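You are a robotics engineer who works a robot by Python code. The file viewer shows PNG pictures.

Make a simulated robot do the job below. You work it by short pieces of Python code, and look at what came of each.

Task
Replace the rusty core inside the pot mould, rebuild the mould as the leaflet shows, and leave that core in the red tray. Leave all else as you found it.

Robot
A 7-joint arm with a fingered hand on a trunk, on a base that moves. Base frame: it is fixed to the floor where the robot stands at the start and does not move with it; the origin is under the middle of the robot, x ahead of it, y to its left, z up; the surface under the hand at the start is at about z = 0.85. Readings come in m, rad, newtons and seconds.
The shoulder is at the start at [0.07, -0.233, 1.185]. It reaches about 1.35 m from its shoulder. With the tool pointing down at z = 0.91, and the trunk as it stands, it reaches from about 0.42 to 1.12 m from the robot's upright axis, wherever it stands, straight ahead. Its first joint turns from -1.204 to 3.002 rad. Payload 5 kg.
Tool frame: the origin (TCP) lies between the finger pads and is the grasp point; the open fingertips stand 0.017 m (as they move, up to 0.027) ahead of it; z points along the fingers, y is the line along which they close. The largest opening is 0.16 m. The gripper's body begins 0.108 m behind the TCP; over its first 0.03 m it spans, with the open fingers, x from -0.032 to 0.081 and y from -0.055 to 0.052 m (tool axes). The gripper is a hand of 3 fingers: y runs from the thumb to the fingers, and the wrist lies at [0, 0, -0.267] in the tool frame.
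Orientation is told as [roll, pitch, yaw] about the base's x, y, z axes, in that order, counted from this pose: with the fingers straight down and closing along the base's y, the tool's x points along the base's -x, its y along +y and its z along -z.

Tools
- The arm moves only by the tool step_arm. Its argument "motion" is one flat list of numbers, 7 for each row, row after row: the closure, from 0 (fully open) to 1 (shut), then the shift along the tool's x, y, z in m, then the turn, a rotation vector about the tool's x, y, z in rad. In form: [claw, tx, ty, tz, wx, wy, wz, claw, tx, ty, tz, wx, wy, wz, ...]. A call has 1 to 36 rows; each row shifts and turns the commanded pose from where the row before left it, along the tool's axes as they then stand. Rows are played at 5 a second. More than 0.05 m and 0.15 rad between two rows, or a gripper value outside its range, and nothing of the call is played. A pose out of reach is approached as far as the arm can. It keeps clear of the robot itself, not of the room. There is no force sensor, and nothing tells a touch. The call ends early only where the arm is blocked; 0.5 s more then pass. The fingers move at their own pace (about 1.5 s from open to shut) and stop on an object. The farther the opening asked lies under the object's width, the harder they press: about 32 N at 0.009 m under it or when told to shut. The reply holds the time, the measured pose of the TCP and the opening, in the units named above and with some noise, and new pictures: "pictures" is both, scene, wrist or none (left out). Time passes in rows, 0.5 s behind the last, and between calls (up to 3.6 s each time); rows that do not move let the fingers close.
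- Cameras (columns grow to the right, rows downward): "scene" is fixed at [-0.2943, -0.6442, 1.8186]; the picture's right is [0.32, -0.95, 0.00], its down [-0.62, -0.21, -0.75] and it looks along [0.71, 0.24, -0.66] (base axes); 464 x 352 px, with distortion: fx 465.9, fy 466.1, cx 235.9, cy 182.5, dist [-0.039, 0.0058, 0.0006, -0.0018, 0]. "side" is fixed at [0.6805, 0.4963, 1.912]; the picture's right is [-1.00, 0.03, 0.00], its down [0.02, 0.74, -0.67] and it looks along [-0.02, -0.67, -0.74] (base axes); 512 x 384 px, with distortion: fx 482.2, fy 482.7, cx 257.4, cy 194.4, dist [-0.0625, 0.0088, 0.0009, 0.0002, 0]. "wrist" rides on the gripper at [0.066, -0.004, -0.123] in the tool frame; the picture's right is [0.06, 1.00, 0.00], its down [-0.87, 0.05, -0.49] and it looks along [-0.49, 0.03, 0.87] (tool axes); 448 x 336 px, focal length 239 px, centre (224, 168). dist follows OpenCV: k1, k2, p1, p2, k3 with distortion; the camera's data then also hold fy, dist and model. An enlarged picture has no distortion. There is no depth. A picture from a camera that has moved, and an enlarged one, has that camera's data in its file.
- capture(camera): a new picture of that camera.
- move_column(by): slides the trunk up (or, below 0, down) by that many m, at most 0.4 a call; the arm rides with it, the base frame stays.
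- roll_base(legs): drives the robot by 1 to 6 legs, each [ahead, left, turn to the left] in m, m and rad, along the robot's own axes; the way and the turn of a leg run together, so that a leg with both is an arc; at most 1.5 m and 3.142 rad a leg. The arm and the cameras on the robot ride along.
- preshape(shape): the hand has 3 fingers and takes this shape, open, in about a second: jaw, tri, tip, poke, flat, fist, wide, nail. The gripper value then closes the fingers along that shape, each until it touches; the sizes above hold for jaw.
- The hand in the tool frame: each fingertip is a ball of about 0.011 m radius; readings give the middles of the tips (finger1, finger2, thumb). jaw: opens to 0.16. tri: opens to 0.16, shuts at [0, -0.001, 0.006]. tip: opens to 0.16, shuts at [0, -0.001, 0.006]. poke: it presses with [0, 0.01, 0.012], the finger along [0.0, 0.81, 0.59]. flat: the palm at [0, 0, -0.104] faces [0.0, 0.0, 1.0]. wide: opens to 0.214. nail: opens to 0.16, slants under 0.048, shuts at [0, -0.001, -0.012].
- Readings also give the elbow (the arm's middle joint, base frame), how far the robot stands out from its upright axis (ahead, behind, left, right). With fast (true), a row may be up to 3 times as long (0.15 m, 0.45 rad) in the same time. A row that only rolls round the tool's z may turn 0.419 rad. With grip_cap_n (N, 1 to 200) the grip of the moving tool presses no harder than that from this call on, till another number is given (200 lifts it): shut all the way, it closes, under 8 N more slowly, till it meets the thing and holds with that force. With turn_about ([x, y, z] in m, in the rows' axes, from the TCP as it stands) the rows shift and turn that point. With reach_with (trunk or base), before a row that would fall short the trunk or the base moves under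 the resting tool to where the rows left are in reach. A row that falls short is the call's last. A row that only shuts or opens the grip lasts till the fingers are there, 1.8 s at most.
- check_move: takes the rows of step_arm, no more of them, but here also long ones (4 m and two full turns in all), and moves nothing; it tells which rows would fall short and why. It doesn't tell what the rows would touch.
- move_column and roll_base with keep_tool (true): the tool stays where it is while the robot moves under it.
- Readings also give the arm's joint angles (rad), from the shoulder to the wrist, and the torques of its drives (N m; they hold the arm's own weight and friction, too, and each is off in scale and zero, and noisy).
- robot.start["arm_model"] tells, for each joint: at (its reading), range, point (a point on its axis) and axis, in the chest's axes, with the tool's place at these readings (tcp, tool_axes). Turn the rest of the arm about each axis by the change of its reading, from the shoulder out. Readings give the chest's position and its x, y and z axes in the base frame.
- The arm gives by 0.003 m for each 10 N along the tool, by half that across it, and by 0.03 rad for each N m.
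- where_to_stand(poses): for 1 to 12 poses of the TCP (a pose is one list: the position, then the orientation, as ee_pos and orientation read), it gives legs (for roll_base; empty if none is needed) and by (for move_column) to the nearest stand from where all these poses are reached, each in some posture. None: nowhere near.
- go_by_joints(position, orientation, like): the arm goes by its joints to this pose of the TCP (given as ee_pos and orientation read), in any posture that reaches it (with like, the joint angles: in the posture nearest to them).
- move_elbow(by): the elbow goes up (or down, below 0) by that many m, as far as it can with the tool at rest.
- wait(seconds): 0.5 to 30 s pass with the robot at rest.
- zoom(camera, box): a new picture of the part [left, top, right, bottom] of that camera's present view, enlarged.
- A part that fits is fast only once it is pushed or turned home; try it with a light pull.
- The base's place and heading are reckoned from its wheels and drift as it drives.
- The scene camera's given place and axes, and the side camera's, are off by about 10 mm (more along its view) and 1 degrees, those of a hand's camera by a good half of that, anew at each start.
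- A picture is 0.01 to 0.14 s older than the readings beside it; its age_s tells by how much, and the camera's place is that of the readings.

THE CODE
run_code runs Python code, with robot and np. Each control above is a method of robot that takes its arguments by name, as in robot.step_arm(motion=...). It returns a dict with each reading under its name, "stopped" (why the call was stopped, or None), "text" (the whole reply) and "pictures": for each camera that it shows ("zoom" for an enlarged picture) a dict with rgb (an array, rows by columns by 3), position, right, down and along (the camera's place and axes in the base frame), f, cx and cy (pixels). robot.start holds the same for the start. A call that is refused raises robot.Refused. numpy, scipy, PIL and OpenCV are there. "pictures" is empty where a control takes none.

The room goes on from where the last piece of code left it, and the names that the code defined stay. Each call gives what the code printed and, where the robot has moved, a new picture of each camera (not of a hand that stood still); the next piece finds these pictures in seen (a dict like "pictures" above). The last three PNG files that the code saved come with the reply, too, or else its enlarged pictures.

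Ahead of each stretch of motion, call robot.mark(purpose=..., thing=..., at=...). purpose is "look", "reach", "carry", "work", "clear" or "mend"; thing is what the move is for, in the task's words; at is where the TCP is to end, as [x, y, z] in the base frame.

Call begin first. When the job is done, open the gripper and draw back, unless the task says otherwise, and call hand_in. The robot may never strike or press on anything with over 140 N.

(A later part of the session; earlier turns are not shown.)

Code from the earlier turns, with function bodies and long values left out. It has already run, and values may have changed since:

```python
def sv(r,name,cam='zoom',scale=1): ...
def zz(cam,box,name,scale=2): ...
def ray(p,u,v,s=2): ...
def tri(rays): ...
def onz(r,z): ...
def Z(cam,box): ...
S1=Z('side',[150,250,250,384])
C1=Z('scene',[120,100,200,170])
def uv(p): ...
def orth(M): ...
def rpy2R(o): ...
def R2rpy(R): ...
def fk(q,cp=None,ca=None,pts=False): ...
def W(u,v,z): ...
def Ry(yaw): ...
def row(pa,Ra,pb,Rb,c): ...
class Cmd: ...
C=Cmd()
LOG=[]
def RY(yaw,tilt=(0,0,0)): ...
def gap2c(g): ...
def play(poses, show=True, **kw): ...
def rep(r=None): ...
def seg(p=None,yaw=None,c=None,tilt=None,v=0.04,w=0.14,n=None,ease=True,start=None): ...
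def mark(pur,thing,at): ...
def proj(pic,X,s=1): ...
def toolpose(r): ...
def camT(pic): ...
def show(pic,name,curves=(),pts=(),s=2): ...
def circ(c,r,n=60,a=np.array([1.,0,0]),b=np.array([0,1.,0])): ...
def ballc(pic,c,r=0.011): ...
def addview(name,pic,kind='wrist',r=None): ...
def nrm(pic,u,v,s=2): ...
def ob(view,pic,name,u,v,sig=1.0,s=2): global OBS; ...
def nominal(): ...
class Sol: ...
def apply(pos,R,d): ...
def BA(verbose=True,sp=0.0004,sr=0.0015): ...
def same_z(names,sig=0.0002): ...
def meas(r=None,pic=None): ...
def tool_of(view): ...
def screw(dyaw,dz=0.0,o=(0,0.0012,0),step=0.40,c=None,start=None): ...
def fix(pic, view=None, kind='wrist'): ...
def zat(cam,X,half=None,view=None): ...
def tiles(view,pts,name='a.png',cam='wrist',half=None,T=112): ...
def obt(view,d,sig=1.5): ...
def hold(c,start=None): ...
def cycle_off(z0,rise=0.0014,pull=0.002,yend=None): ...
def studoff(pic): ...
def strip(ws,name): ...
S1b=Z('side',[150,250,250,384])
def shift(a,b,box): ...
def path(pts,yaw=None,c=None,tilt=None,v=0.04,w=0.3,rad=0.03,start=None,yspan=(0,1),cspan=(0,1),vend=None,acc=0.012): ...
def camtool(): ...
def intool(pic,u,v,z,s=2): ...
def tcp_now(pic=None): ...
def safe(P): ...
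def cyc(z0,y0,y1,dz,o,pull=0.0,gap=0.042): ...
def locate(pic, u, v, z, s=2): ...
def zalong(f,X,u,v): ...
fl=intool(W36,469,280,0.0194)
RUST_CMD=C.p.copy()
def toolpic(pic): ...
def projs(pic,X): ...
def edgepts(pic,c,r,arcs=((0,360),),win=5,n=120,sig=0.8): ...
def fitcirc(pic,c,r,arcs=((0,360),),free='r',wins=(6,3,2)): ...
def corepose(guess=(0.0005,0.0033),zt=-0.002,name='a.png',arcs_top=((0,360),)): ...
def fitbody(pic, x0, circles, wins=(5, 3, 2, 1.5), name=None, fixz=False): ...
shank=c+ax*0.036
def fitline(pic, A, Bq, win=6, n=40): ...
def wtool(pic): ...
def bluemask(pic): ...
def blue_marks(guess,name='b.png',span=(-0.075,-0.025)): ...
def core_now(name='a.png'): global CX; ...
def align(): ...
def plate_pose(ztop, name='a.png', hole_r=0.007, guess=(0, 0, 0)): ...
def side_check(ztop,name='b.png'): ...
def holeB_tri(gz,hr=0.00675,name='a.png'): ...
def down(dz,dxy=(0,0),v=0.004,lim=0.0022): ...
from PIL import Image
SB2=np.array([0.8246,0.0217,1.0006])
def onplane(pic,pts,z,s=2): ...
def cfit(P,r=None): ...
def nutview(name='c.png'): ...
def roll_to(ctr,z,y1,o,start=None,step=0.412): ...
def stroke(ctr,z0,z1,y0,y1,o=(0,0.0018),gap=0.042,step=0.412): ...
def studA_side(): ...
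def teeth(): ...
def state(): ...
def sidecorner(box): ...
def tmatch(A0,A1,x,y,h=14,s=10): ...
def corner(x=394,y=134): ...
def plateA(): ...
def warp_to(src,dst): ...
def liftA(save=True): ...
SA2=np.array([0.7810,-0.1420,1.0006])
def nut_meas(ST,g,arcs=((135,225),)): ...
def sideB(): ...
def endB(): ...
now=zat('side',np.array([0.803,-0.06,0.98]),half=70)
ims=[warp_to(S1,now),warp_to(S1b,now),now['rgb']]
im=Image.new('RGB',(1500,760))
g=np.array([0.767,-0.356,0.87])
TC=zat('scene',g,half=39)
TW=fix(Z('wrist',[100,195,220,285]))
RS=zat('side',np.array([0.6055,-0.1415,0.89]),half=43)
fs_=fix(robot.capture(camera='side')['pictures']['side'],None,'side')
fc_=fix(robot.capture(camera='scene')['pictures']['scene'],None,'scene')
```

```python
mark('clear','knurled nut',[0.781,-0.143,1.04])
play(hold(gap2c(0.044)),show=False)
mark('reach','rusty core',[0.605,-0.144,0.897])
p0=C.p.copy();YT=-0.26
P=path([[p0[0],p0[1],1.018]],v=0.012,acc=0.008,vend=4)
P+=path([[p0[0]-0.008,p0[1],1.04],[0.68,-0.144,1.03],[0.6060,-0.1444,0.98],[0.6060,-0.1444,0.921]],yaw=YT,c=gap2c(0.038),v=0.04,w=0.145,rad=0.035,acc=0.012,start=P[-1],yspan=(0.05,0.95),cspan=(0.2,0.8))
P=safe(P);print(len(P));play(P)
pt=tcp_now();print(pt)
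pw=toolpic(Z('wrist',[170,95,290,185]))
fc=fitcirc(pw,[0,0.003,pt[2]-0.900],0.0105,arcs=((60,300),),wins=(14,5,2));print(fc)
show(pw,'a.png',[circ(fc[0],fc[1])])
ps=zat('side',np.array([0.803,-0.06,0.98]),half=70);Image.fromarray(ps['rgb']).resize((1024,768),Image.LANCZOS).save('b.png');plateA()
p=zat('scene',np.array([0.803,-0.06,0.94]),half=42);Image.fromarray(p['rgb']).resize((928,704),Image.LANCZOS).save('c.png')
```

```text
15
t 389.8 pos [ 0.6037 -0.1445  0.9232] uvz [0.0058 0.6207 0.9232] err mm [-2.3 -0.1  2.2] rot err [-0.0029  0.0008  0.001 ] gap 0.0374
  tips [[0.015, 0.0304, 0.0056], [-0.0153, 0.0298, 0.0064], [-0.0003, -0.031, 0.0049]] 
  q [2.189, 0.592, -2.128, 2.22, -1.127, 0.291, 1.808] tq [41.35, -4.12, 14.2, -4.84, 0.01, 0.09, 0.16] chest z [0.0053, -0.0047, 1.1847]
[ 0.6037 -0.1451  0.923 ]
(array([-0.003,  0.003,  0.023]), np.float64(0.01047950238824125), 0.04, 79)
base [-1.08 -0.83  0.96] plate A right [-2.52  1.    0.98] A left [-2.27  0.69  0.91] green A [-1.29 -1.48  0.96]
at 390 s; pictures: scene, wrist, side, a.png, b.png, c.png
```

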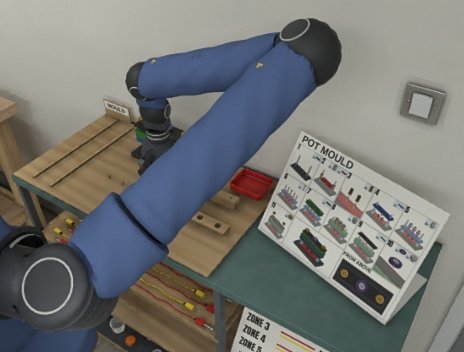

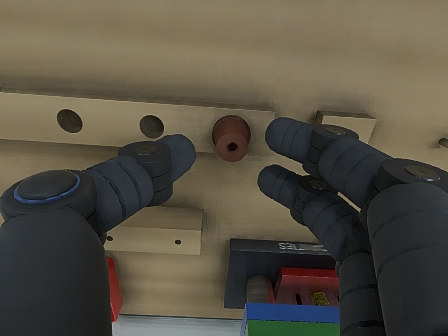

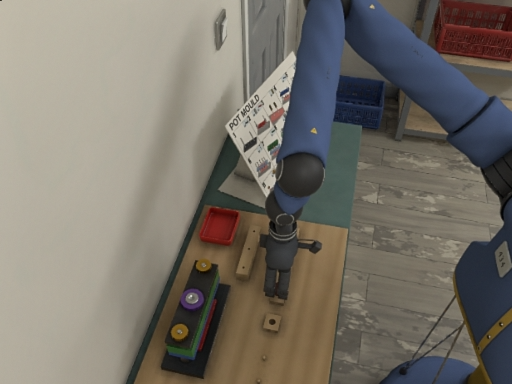

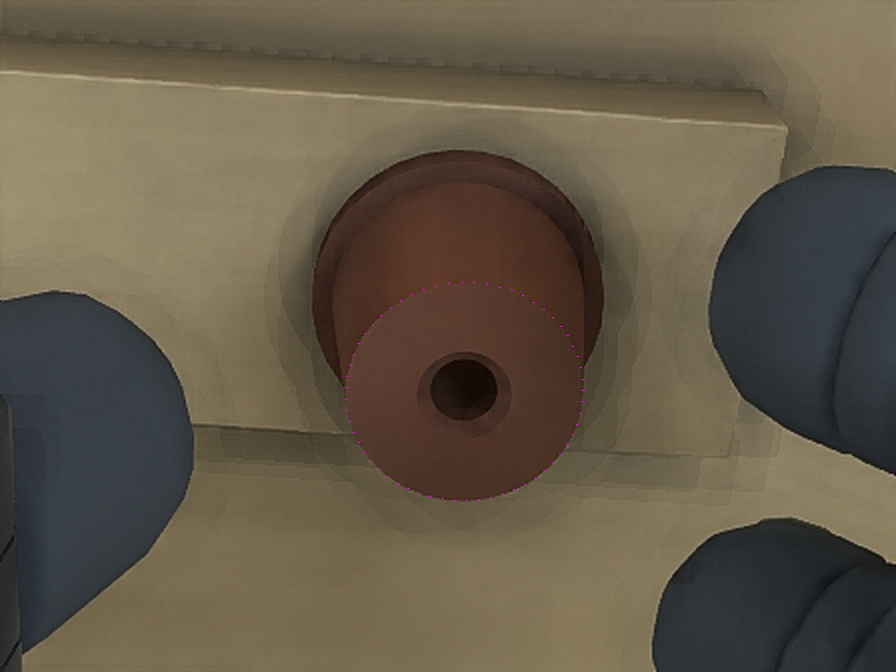

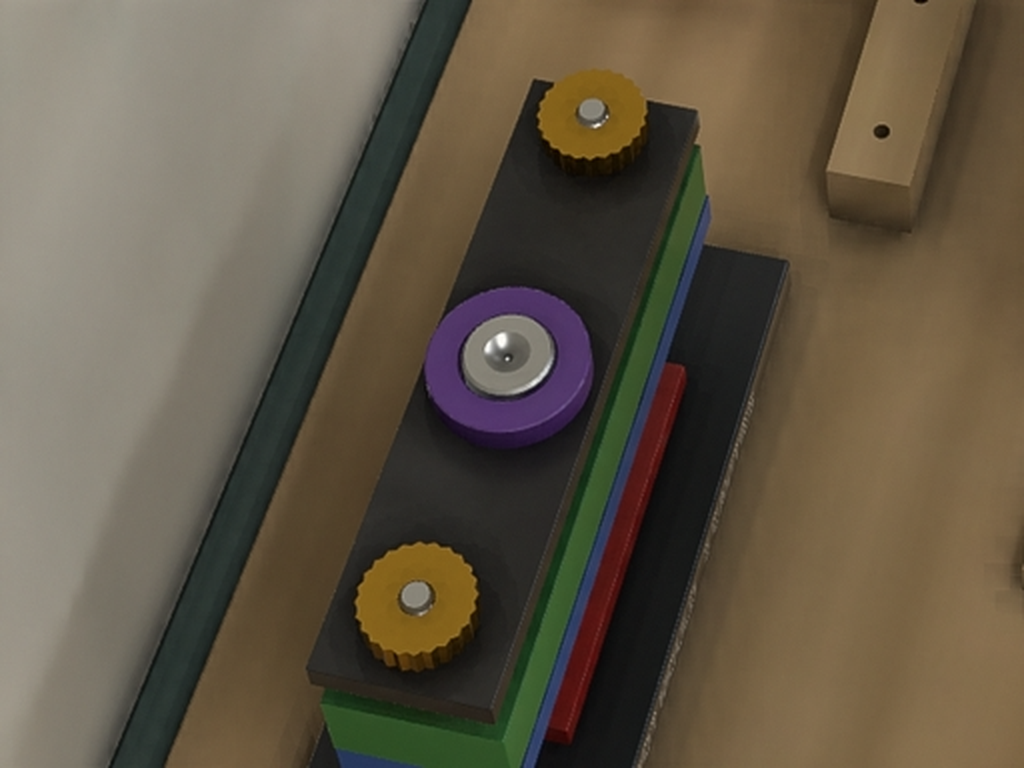

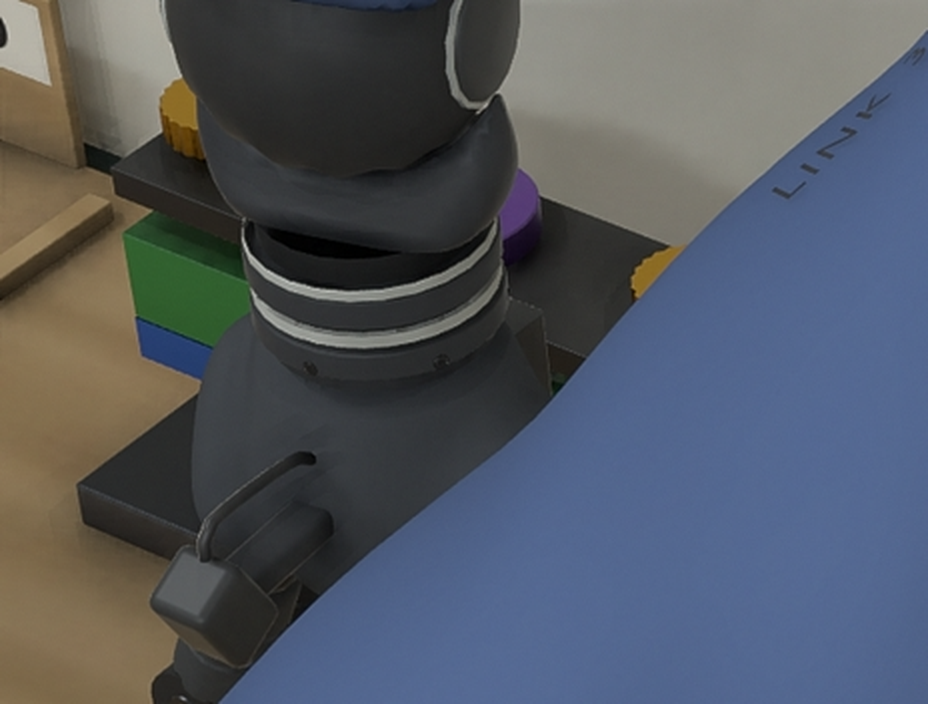

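```python
P=path([C.p+np.array([0.0019,-0.0005,-0.0272])],v=0.011,acc=0.005,c=gap2c(0.033))
play(P)
pt=tcp_now();print(pt)
pw=toolpic(Z('wrist',[170,115,290,205]))
fc=fitcirc(pw,[-0.001,0.003,pt[2]-0.900],0.0105,arcs=((60,300),),wins=(14,5,2));print(fc)
if abs(pt[2]-0.8965)<0.002 and np.linalg.norm(fc[0][:2]-[0,0.003])<0.0025:
    play(hold(1.0),grip_cap_n=16)
    pt=tcp_now();print(pt)
    pw=toolpic(Z('wrist',[170,115,290,205]))
    fc=fitcirc(pw,[-0.0005,0.003,pt[2]-0.900],0.0105,arcs=((150,210),(-40,40)),free='',wins=(14,5,2));print(fc)
show(pw,'a.png',[circ(fc[0],fc[1])]);
```

```text
t 391.1 pos [ 0.6065 -0.1445  0.8977] uvz [0.0065 0.6234 0.8977] err mm [-1.4  0.4  3.9] rot err [-0.0019  0.0005  0.001 ] gap 0.0353
  tips [[0.0142, 0.0287, 0.0063], [-0.0149, 0.0278, 0.0061], [-0.0002, -0.0296, 0.0048]] 
  q [2.145, 0.586, -2.138, 2.213, -1.117, 0.244, 1.805] tq [42.54, -3.4, 14.19, -4.28, 0.04, -0.1, 0.26] chest z [0.0053, -0.0047, 1.1847]
[ 0.6064 -0.1443  0.898 ]
(array([ 0.0007,  0.0022, -0.002 ]), np.float64(0.010459330896976345), 0.003, 79)
t 392.8 pos [ 0.6066 -0.1446  0.8977] uvz [0.0064 0.6236 0.8977] err mm [-1.3  0.3  3.9] rot err [-0.0019  0.0005  0.001 ] gap 0.0133
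  tips [[0.0151, 0.0159, 0.006], [-0.0157, 0.0118, 0.0069], [0.0004, -0.0205, 0.0052]] 
  q [2.145, 0.586, -2.138, 2.213, -1.117, 0.244, 1.805] tq [42.1, -2.12, 14.18, -4.69, 0.22, -0.14, 0.21] chest z [0.0054, -0.0046, 1.1847]
[ 0.6064 -0.1445  0.8979]
(array([ 0.0005,  0.0015, -0.0021]), 0.0105, 0.037, 44)
at 393 s; pictures: scene, wrist, side, a.png
```

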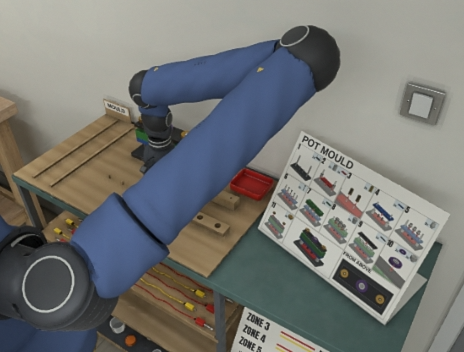

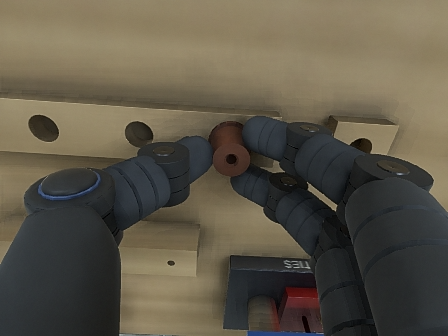

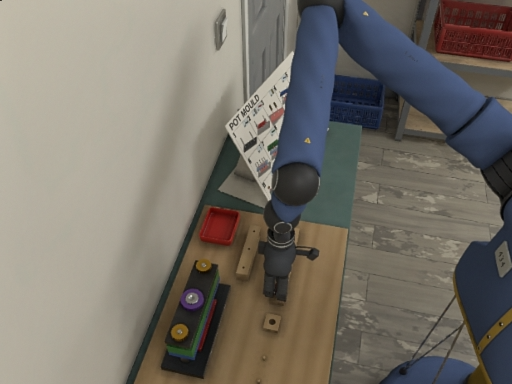

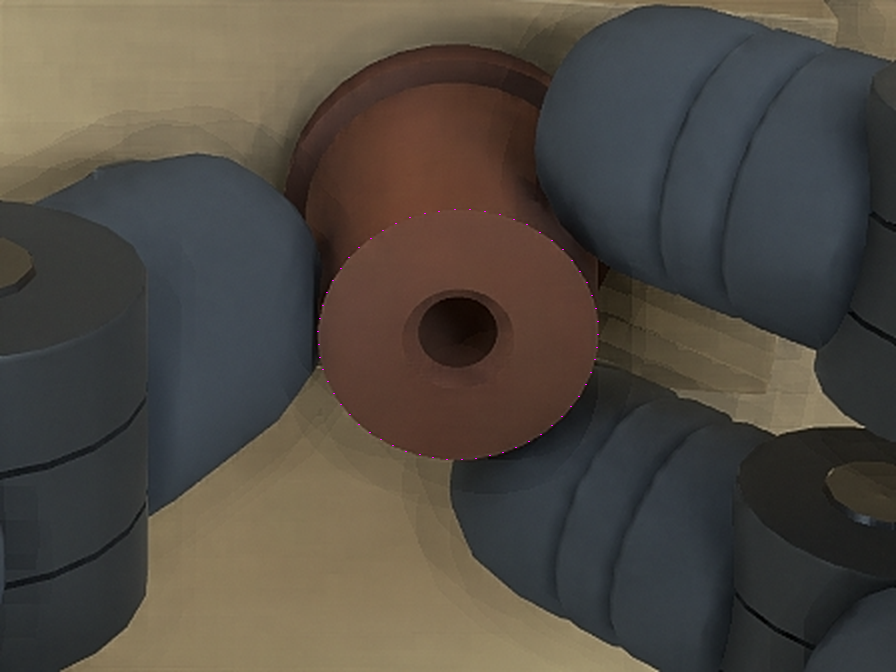

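```python
T0=W(-0.165,0.819,0.9)-Ry(YT)@np.array([0.0005,0.002,0]);print(T0)
mark('carry','rusty core',[T0[0],T0[1],0.897])
p0=C.p.copy()
P=path([[p0[0],p0[1],p0[2]+0.022]],v=0.008,acc=0.005,vend=4)
P+=path([[p0[0],p0[1],0.965],[T0[0]+0.001,T0[1],0.965],[T0[0]+0.001,T0[1],0.912]],v=0.035,rad=0.035,acc=0.009,start=P[-1])
P=safe(P);print(len(P))
m=[];p,R=C.p,C.R
for (pb,yb,tb,cb) in P:
    Rb=RY(yb,tb);m+=row(p,R,pb,Rb,cb);p,R=pb,Rb
ck=robot.check_move(motion=[float(x) for x in m]);print(ck['text'])
```

```text
[ 0.7547 -0.3603  0.9   ]
18
every row is in reach
fingertips at the last pose, as now bent (base frame): [[0.745, -0.341, 0.91], [0.773, -0.353, 0.91], [0.751, -0.379, 0.912]]
at 393 s; pictures: scene, wrist, side
```

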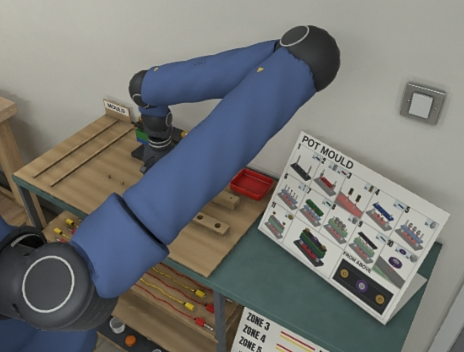

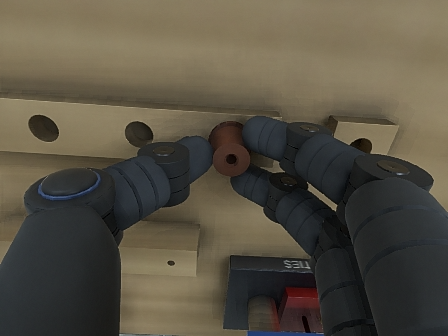

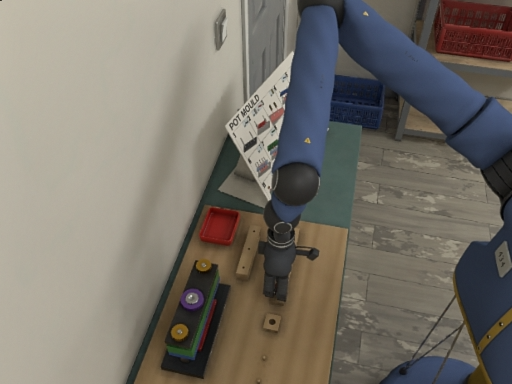

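```python
play(P);print(C.r['elbow'])
pt=tcp_now();print(pt,uv(pt))
pw=toolpic(Z('wrist',[170,115,290,205]))
fc=fitcirc(pw,[0.0005,0.002,-0.002],0.0105,arcs=((150,210),(-40,40)),free='',wins=(14,5,2));print(fc)
show(pw,'a.png',[circ(fc[0],fc[1]),circ(fc[0]+[0,0,0.022],0.0125)]);
ps=zat('side',np.array([0.755,-0.358,0.89]),half=43);show(ps,'b.png');
pc=zat('scene',np.array([0.755,-0.358,0.89]),half=39);show(pc,'c.png');
```

```text
t 397.0 pos [ 0.7557 -0.3609  0.9164] uvz [-0.1674  0.8206  0.9164] err mm [-0.  -0.6  4.4] rot err [-0.0029  0.0008  0.001 ] gap 0.0112
  tips [[0.0153, 0.0146, 0.0061], [-0.0148, 0.0106, 0.0059], [-0.0006, -0.0189, 0.0038]] 
  q [2.18, 0.787, -2.286, 1.827, -1.222, 0.333, 1.204] tq [45.69, -9.99, 15.9, -5.06, 0.1, 0.0, 0.4] chest z [0.0056, -0.0054, 1.1855]
[0.4261, -0.6099, 1.4052]
[ 0.7563 -0.3617  0.9161] [-0.168   0.8213  0.9161]
(array([ 0.0004,  0.0028, -0.002 ]), 0.0105, 0.036, 41)
at 397 s; pictures: scene, wrist, side, a.png, b.png, c.png
```

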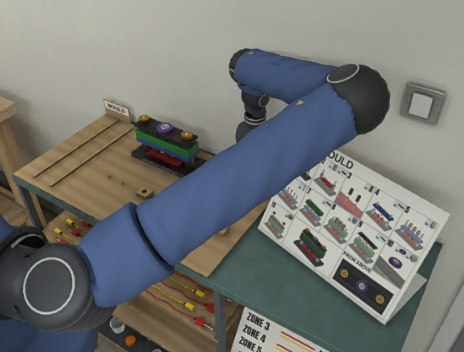

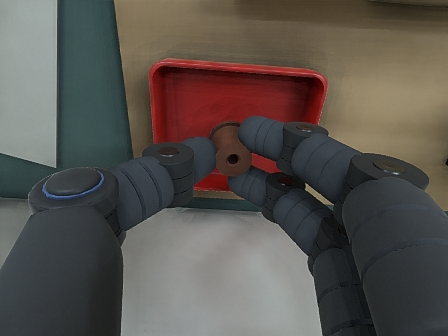

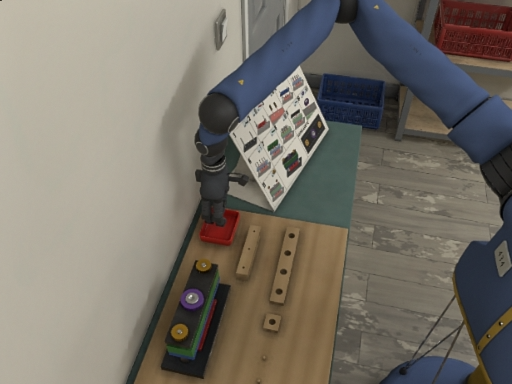

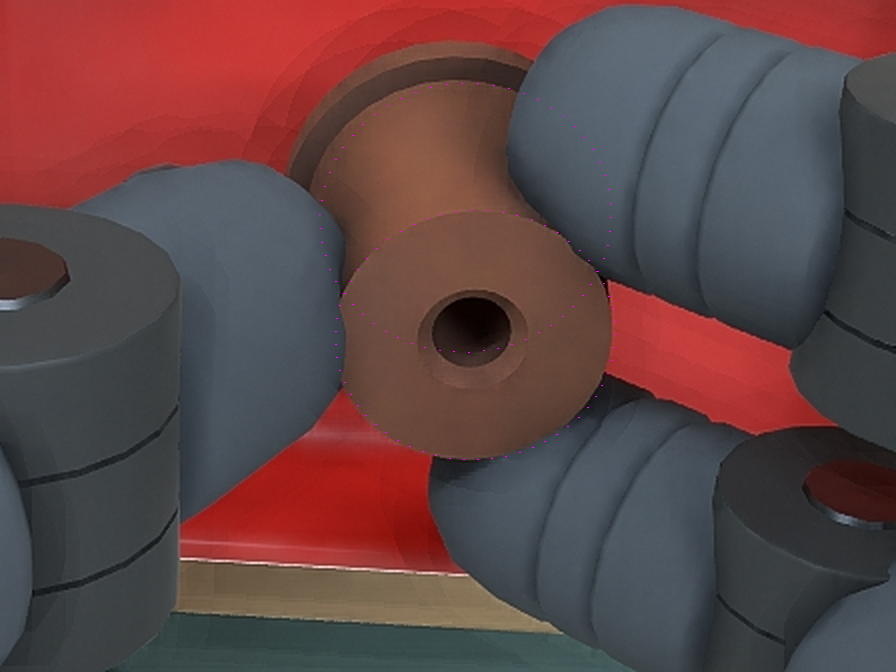

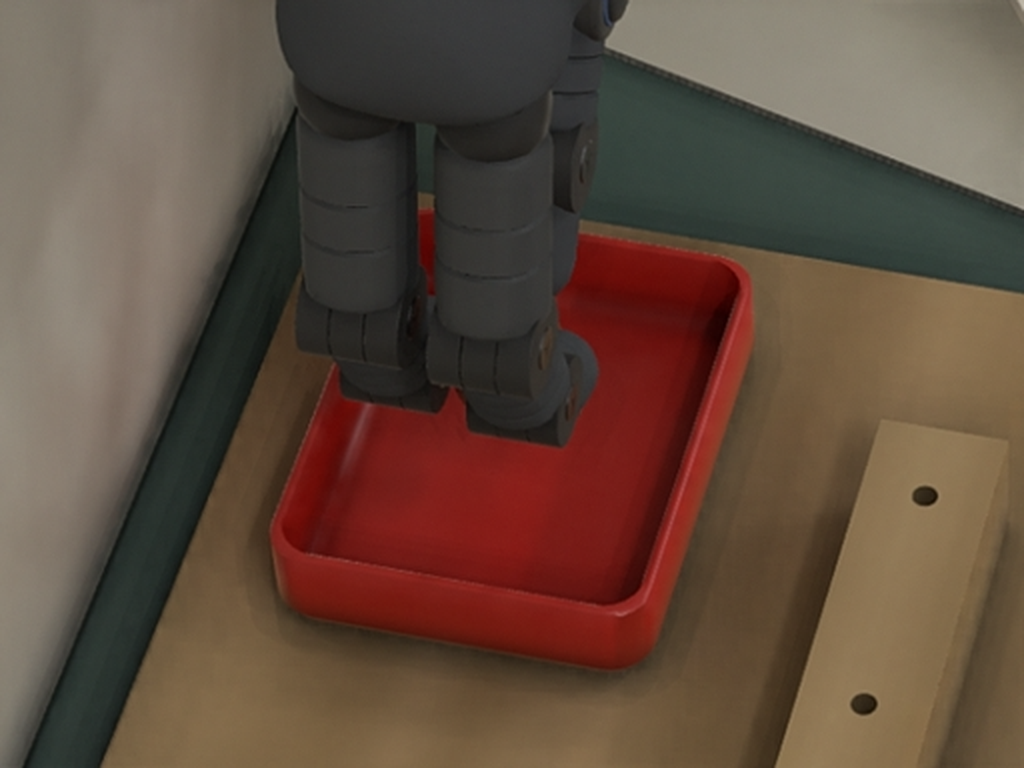

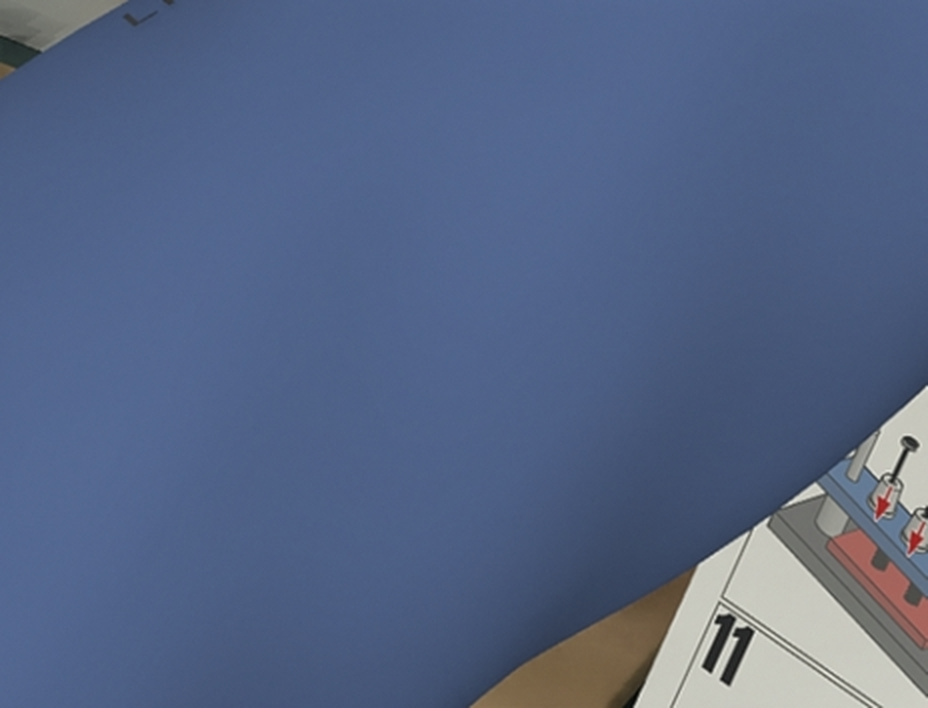

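```python
def coreview():
    pw=toolpic(Z('wrist',[170,105,290,195]))
    fc=fitcirc(pw,[0.0005,0.0028,-0.002],0.0105,arcs=((150,210),(-40,40)),free='',wins=(14,5,2));print(fc)
    show(pw,'a.png',[circ(fc[0],fc[1]),circ(fc[0]+[0,0,0.022],0.0125)]);return fc[0]
ok=down(0.0185,v=0.006);print(tcp_now());c1=coreview()
```

```text
t 398.2 pos [ 0.7576 -0.3623  0.8991] uvz [-0.1683  0.8227  0.8991] err mm [ 1.9 -2.   5.6] rot err [-0.0022 -0.0005  0.001 ] gap 0.0111
  tips [[0.0152, 0.0142, 0.0048], [-0.0148, 0.0106, 0.0059], [-0.0006, -0.0189, 0.0038]] 
  q [2.152, 0.789, -2.285, 1.826, -1.208, 0.309, 1.208] tq [38.97, -10.31, 14.45, -3.71, 0.85, 0.2, 0.14] chest z [0.0043, -0.0055, 1.1848]
moved 16.9 of 18.5 True
[ 0.7569 -0.3619  0.8993]
(array([ 0.    ,  0.0024, -0.002 ]), 0.0105, 0.044, 45)
at 398 s; pictures: scene, wrist, side, a.png
```

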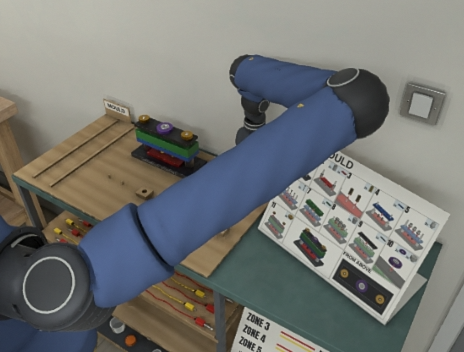

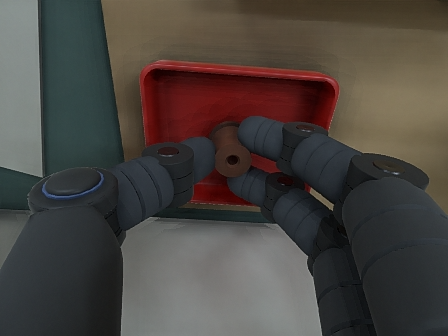

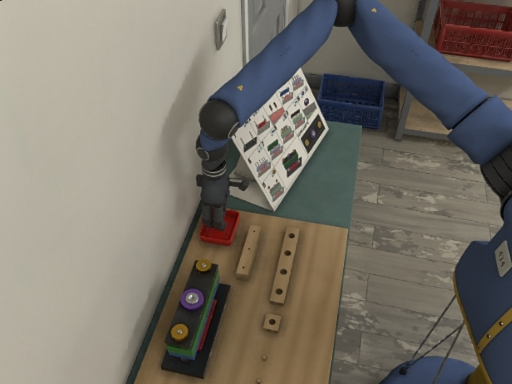

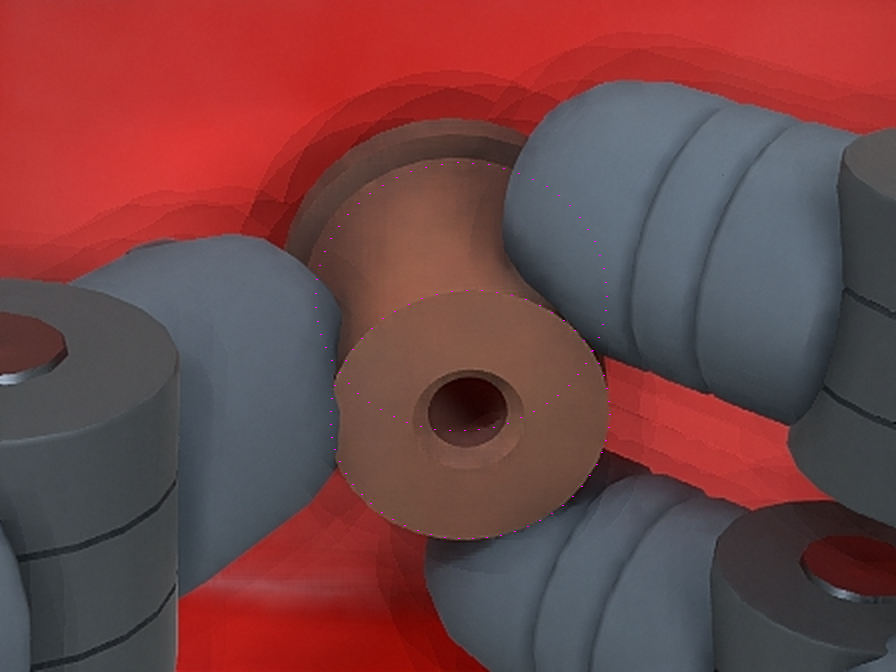

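```python
mark('clear','rusty core',[0.66,-0.33,1.05])
play([(C.p+np.array([0,0,0.0008]),C.yaw,C.tilt,gap2c(0.018)),(C.p+np.array([0,0,0.0012]),C.yaw,C.tilt,gap2c(0.031))]+[(C.p+np.array([0,0,0.0012]),C.yaw,C.tilt,gap2c(0.031))])
c1=coreview()
```

```text
t 399.6 pos [ 0.7556 -0.3613  0.8978] uvz [-0.1678  0.8206  0.8978] err mm [-0.1 -1.   3.1] rot err [-0.0019  0.0005  0.001 ] gap 0.0301
  tips [[0.015, 0.0245, 0.0065], [-0.0154, 0.0243, 0.0053], [0.0003, -0.0278, 0.0047]] 
  q [2.152, 0.791, -2.285, 1.829, -1.206, 0.307, 1.21] tq [45.58, -9.9, 17.04, -5.21, 0.07, 0.03, 0.22] chest z [0.0048, -0.005, 1.1859]
(array([-0.0017,  0.0013, -0.002 ]), 0.0105, 0.034, 20)
at 400 s; pictures: scene, wrist, side, a.png
```

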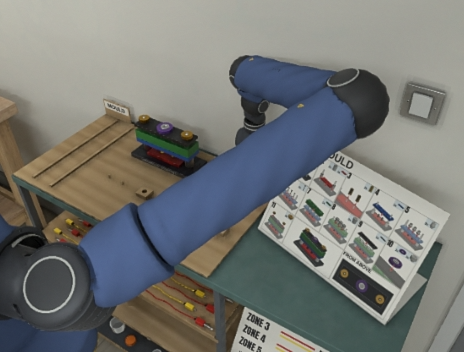

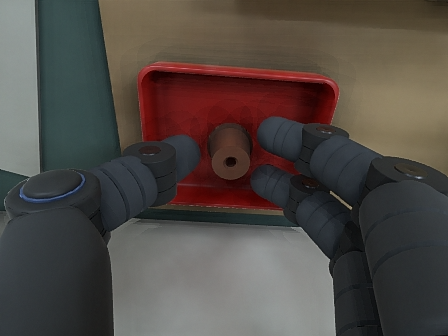

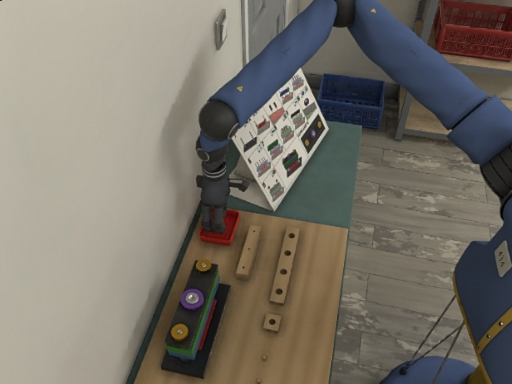

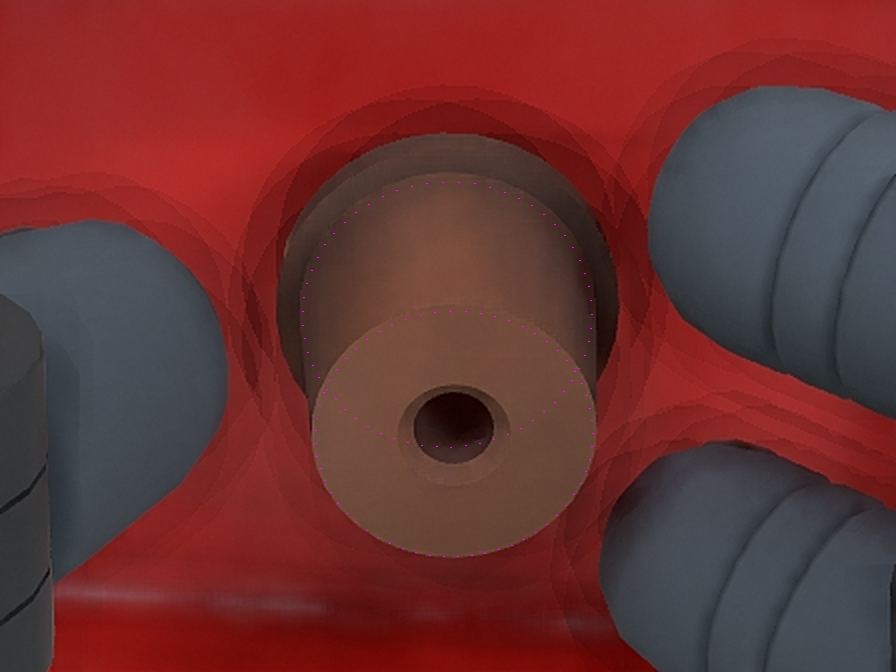

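```python
E=W(-0.08,0.65,1.08);mark('clear','rusty core',E)
p0=C.p.copy()
P=path([[p0[0],p0[1],p0[2]+0.035]],v=0.014,acc=0.007,vend=4)
P+=path([[p0[0]-0.005,p0[1]+0.003,1.0],E],c=0.0,cspan=(0.25,1.0),v=0.035,rad=0.05,acc=0.012,start=P[-1])
play(safe(P),grip_cap_n=200)
ps=zat('side',np.array([0.78,-0.17,0.93]),half=125);show(ps,'a.png');
ps=zat('side',np.array([0.757,-0.36,0.88]),half=43);show(ps,'b.png');
w=robot.capture(camera='wrist')['pictures']['wrist'];print(proj(fix(w),np.array([0.803,-0.06,0.94])))
pc=zat('scene',np.array([0.803,-0.06,0.93]),half=45);show(pc,'c.png');
```

```text
t 403.1 pos [ 0.6104 -0.2392  1.0823] uvz [-0.0844  0.6501  1.0823] err mm [-0.9 -4.3  2.3] rot err [-0.0032 -0.0002  0.001 ] gap 0.1396
  tips [[0.0149, 0.0851, 0.0072], [-0.0149, 0.0828, 0.0071], [0.0008, -0.0879, 0.0052]] 
  q [2.475, 0.731, -2.162, 2.155, -1.281, 0.564, 1.566] tq [34.54, -10.73, 14.82, -8.75, 0.06, 0.2, 0.26] chest z [0.0049, -0.0045, 1.1837]
[376.9722 212.6634]
at 403 s; pictures: scene, wrist, side, a.png, b.png, c.png
```

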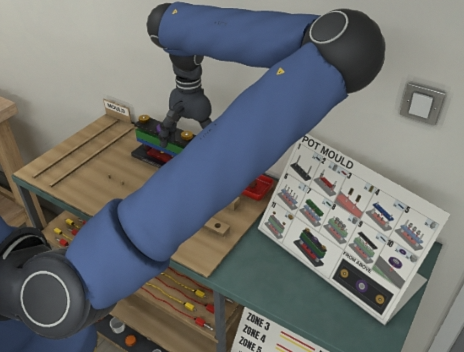

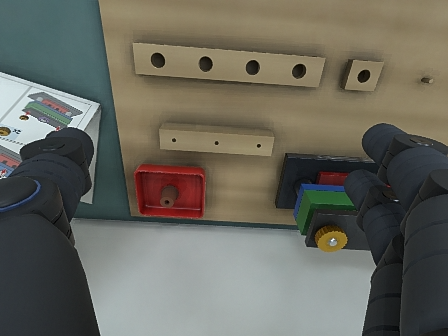

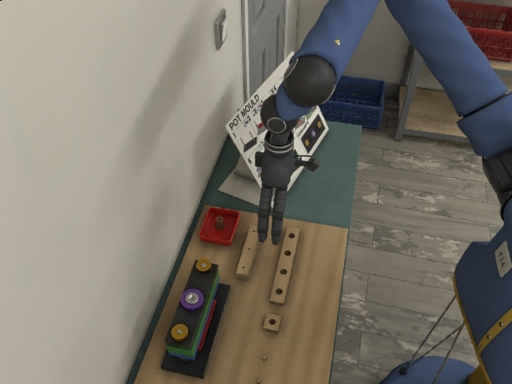

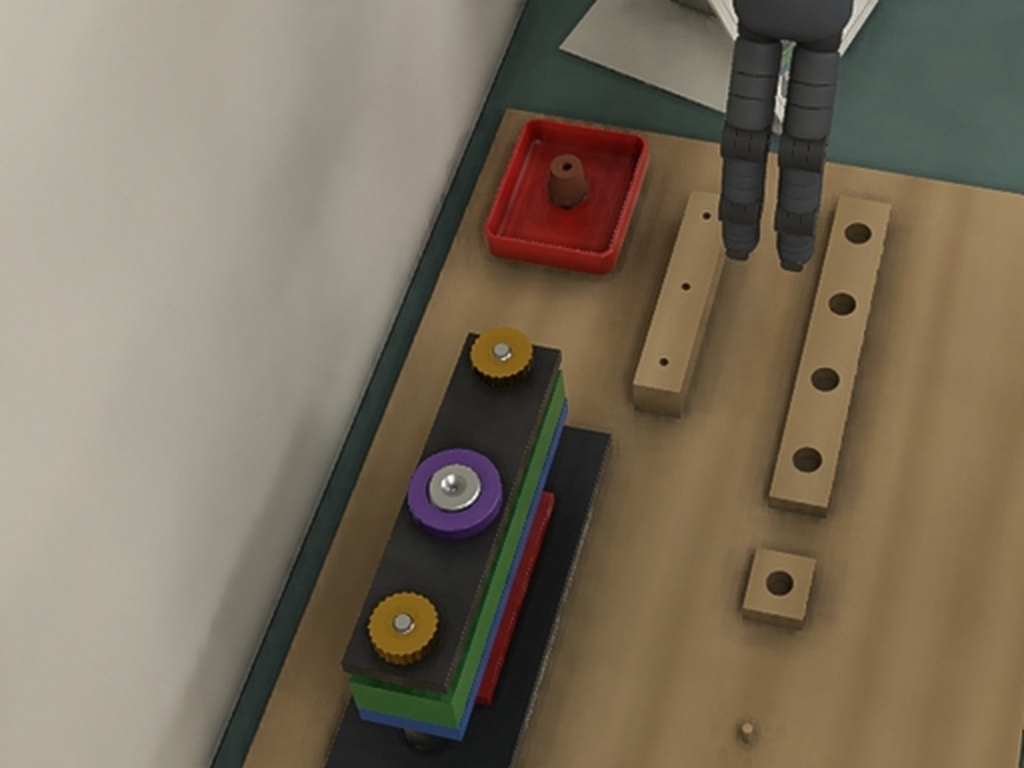

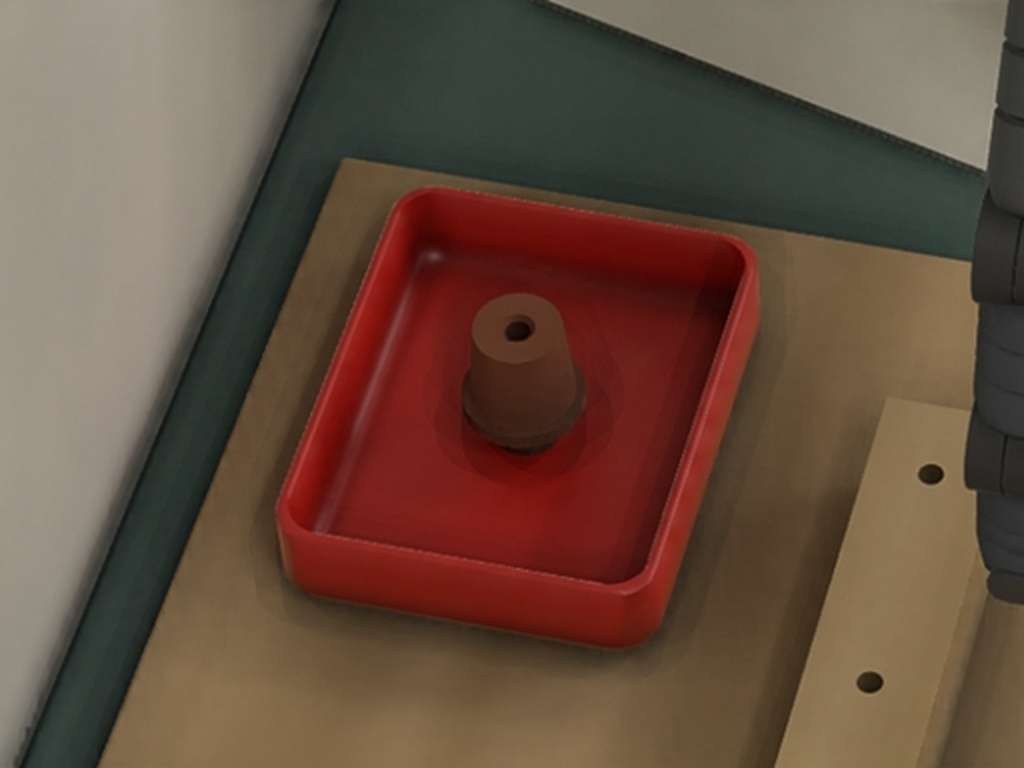

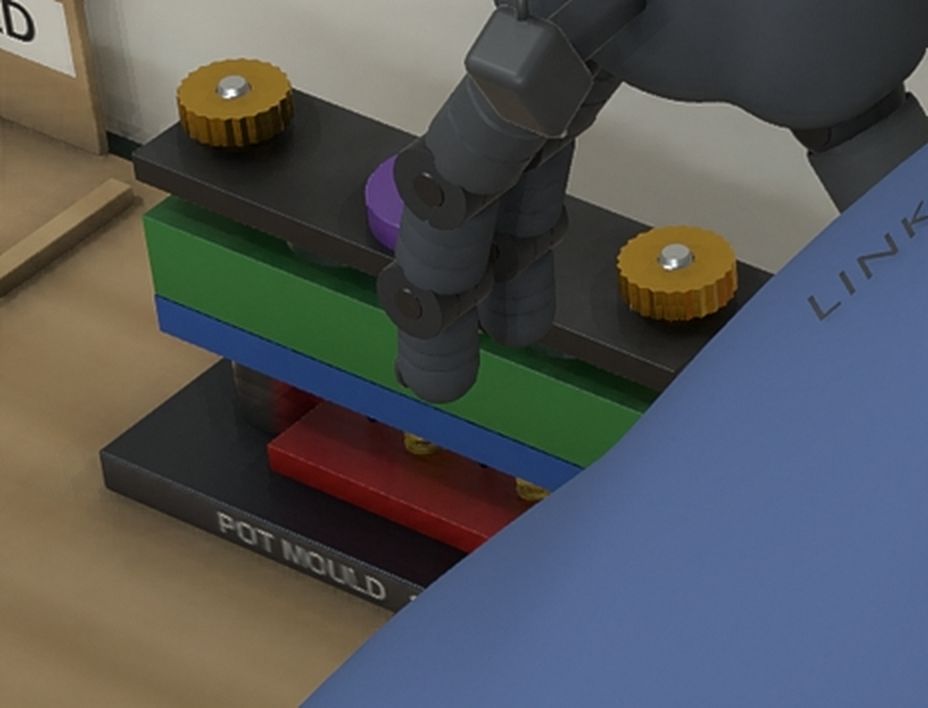

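```python
pc=zat('scene',np.array([0.815,-0.02,0.94]),half=45);ps=zat('side',np.array([0.78,-0.06,0.95]),half=90)
im=Image.new('RGB',(1024,740))
im.paste(Image.fromarray(warp_to(C1,pc)),(0,0));im.paste(Image.fromarray(pc['rgb']),(512,0))
im.paste(Image.fromarray(warp_to(S1,ps)),(0,356));im.paste(Image.fromarray(ps['rgb']),(512,356))
im.resize((1536,1110),Image.LANCZOS).save('a.png')
G0=warp_to(S1,ps).astype(np.float32).mean(2);G1=ps['rgb'].astype(np.float32).mean(2)
for n,X in dict(studA=SA2,studB=SB2,ring=np.array([0.803,-0.06,0.994])).items():
    q=proj(ps,X).round().astype(int);print(n,tmatch(G0,G1,q[0],q[1],h=8,s=8),'px; px/mm',round(ps['f']/1.08/1000,2))
```

```text
studA [-0.94 -1.14  0.93] px; px/mm 1.25
studB [-0.6  -1.57  0.81] px; px/mm 1.25
ring [-1.92 -0.3   0.97] px; px/mm 1.25
at 403 s; pictures: a.png
```

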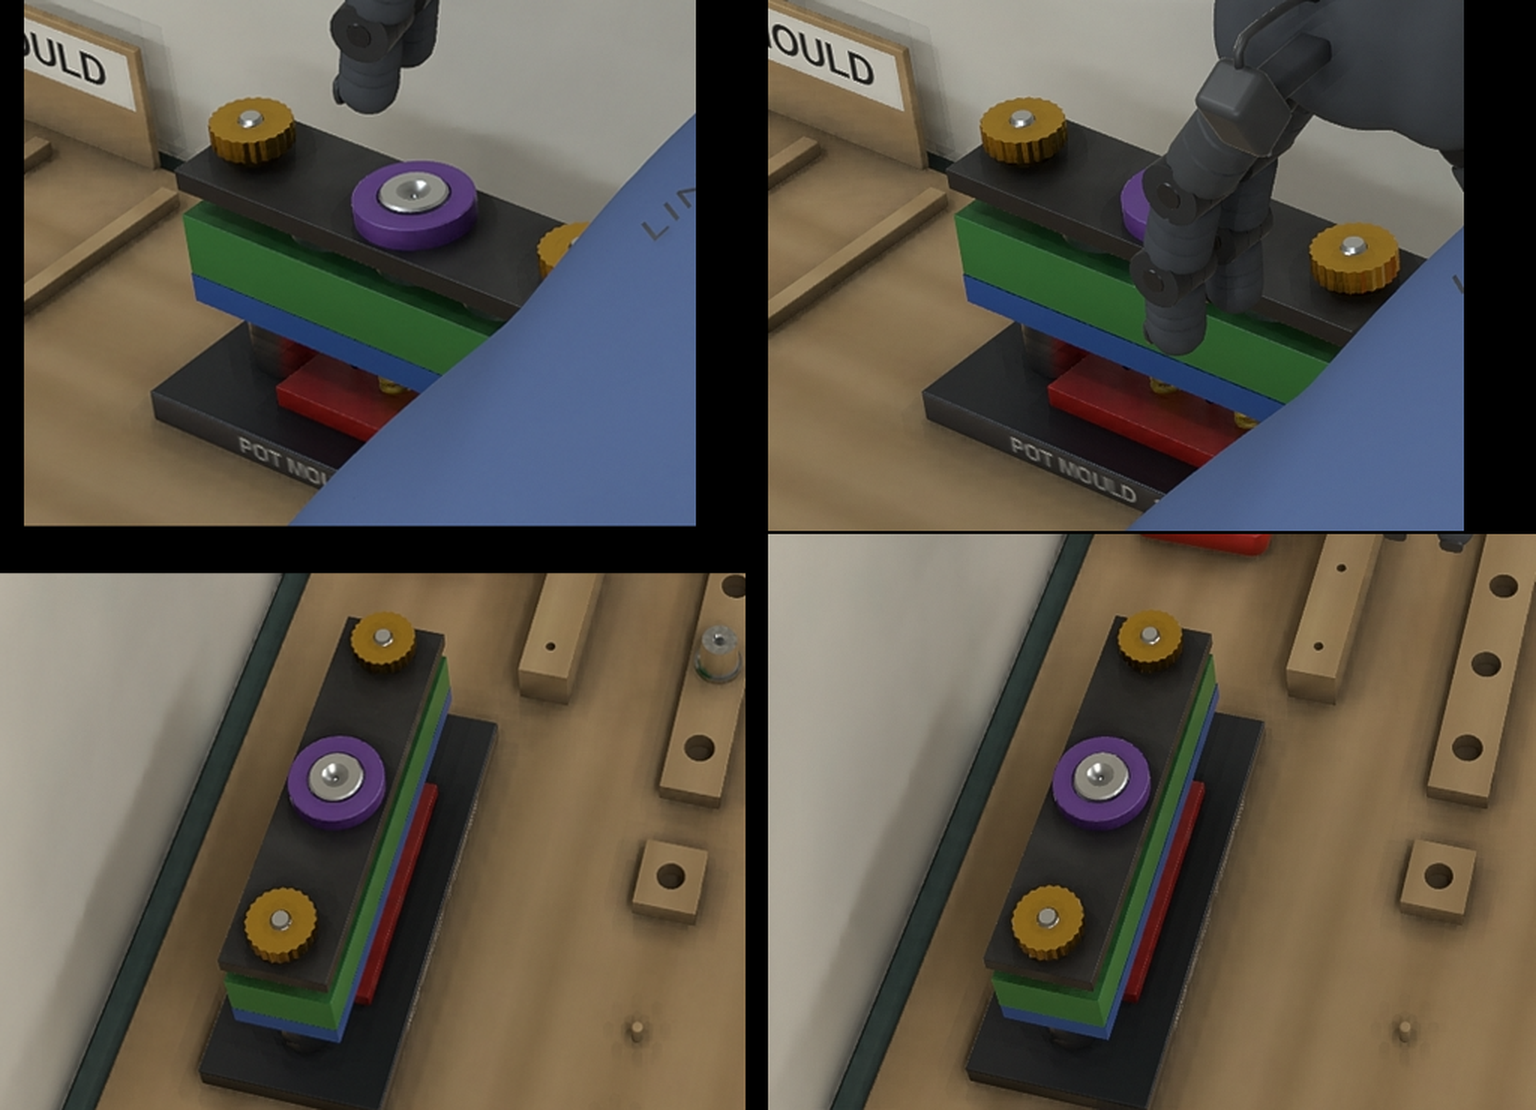

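Request:
hand_in()

```text
Handed in.
```

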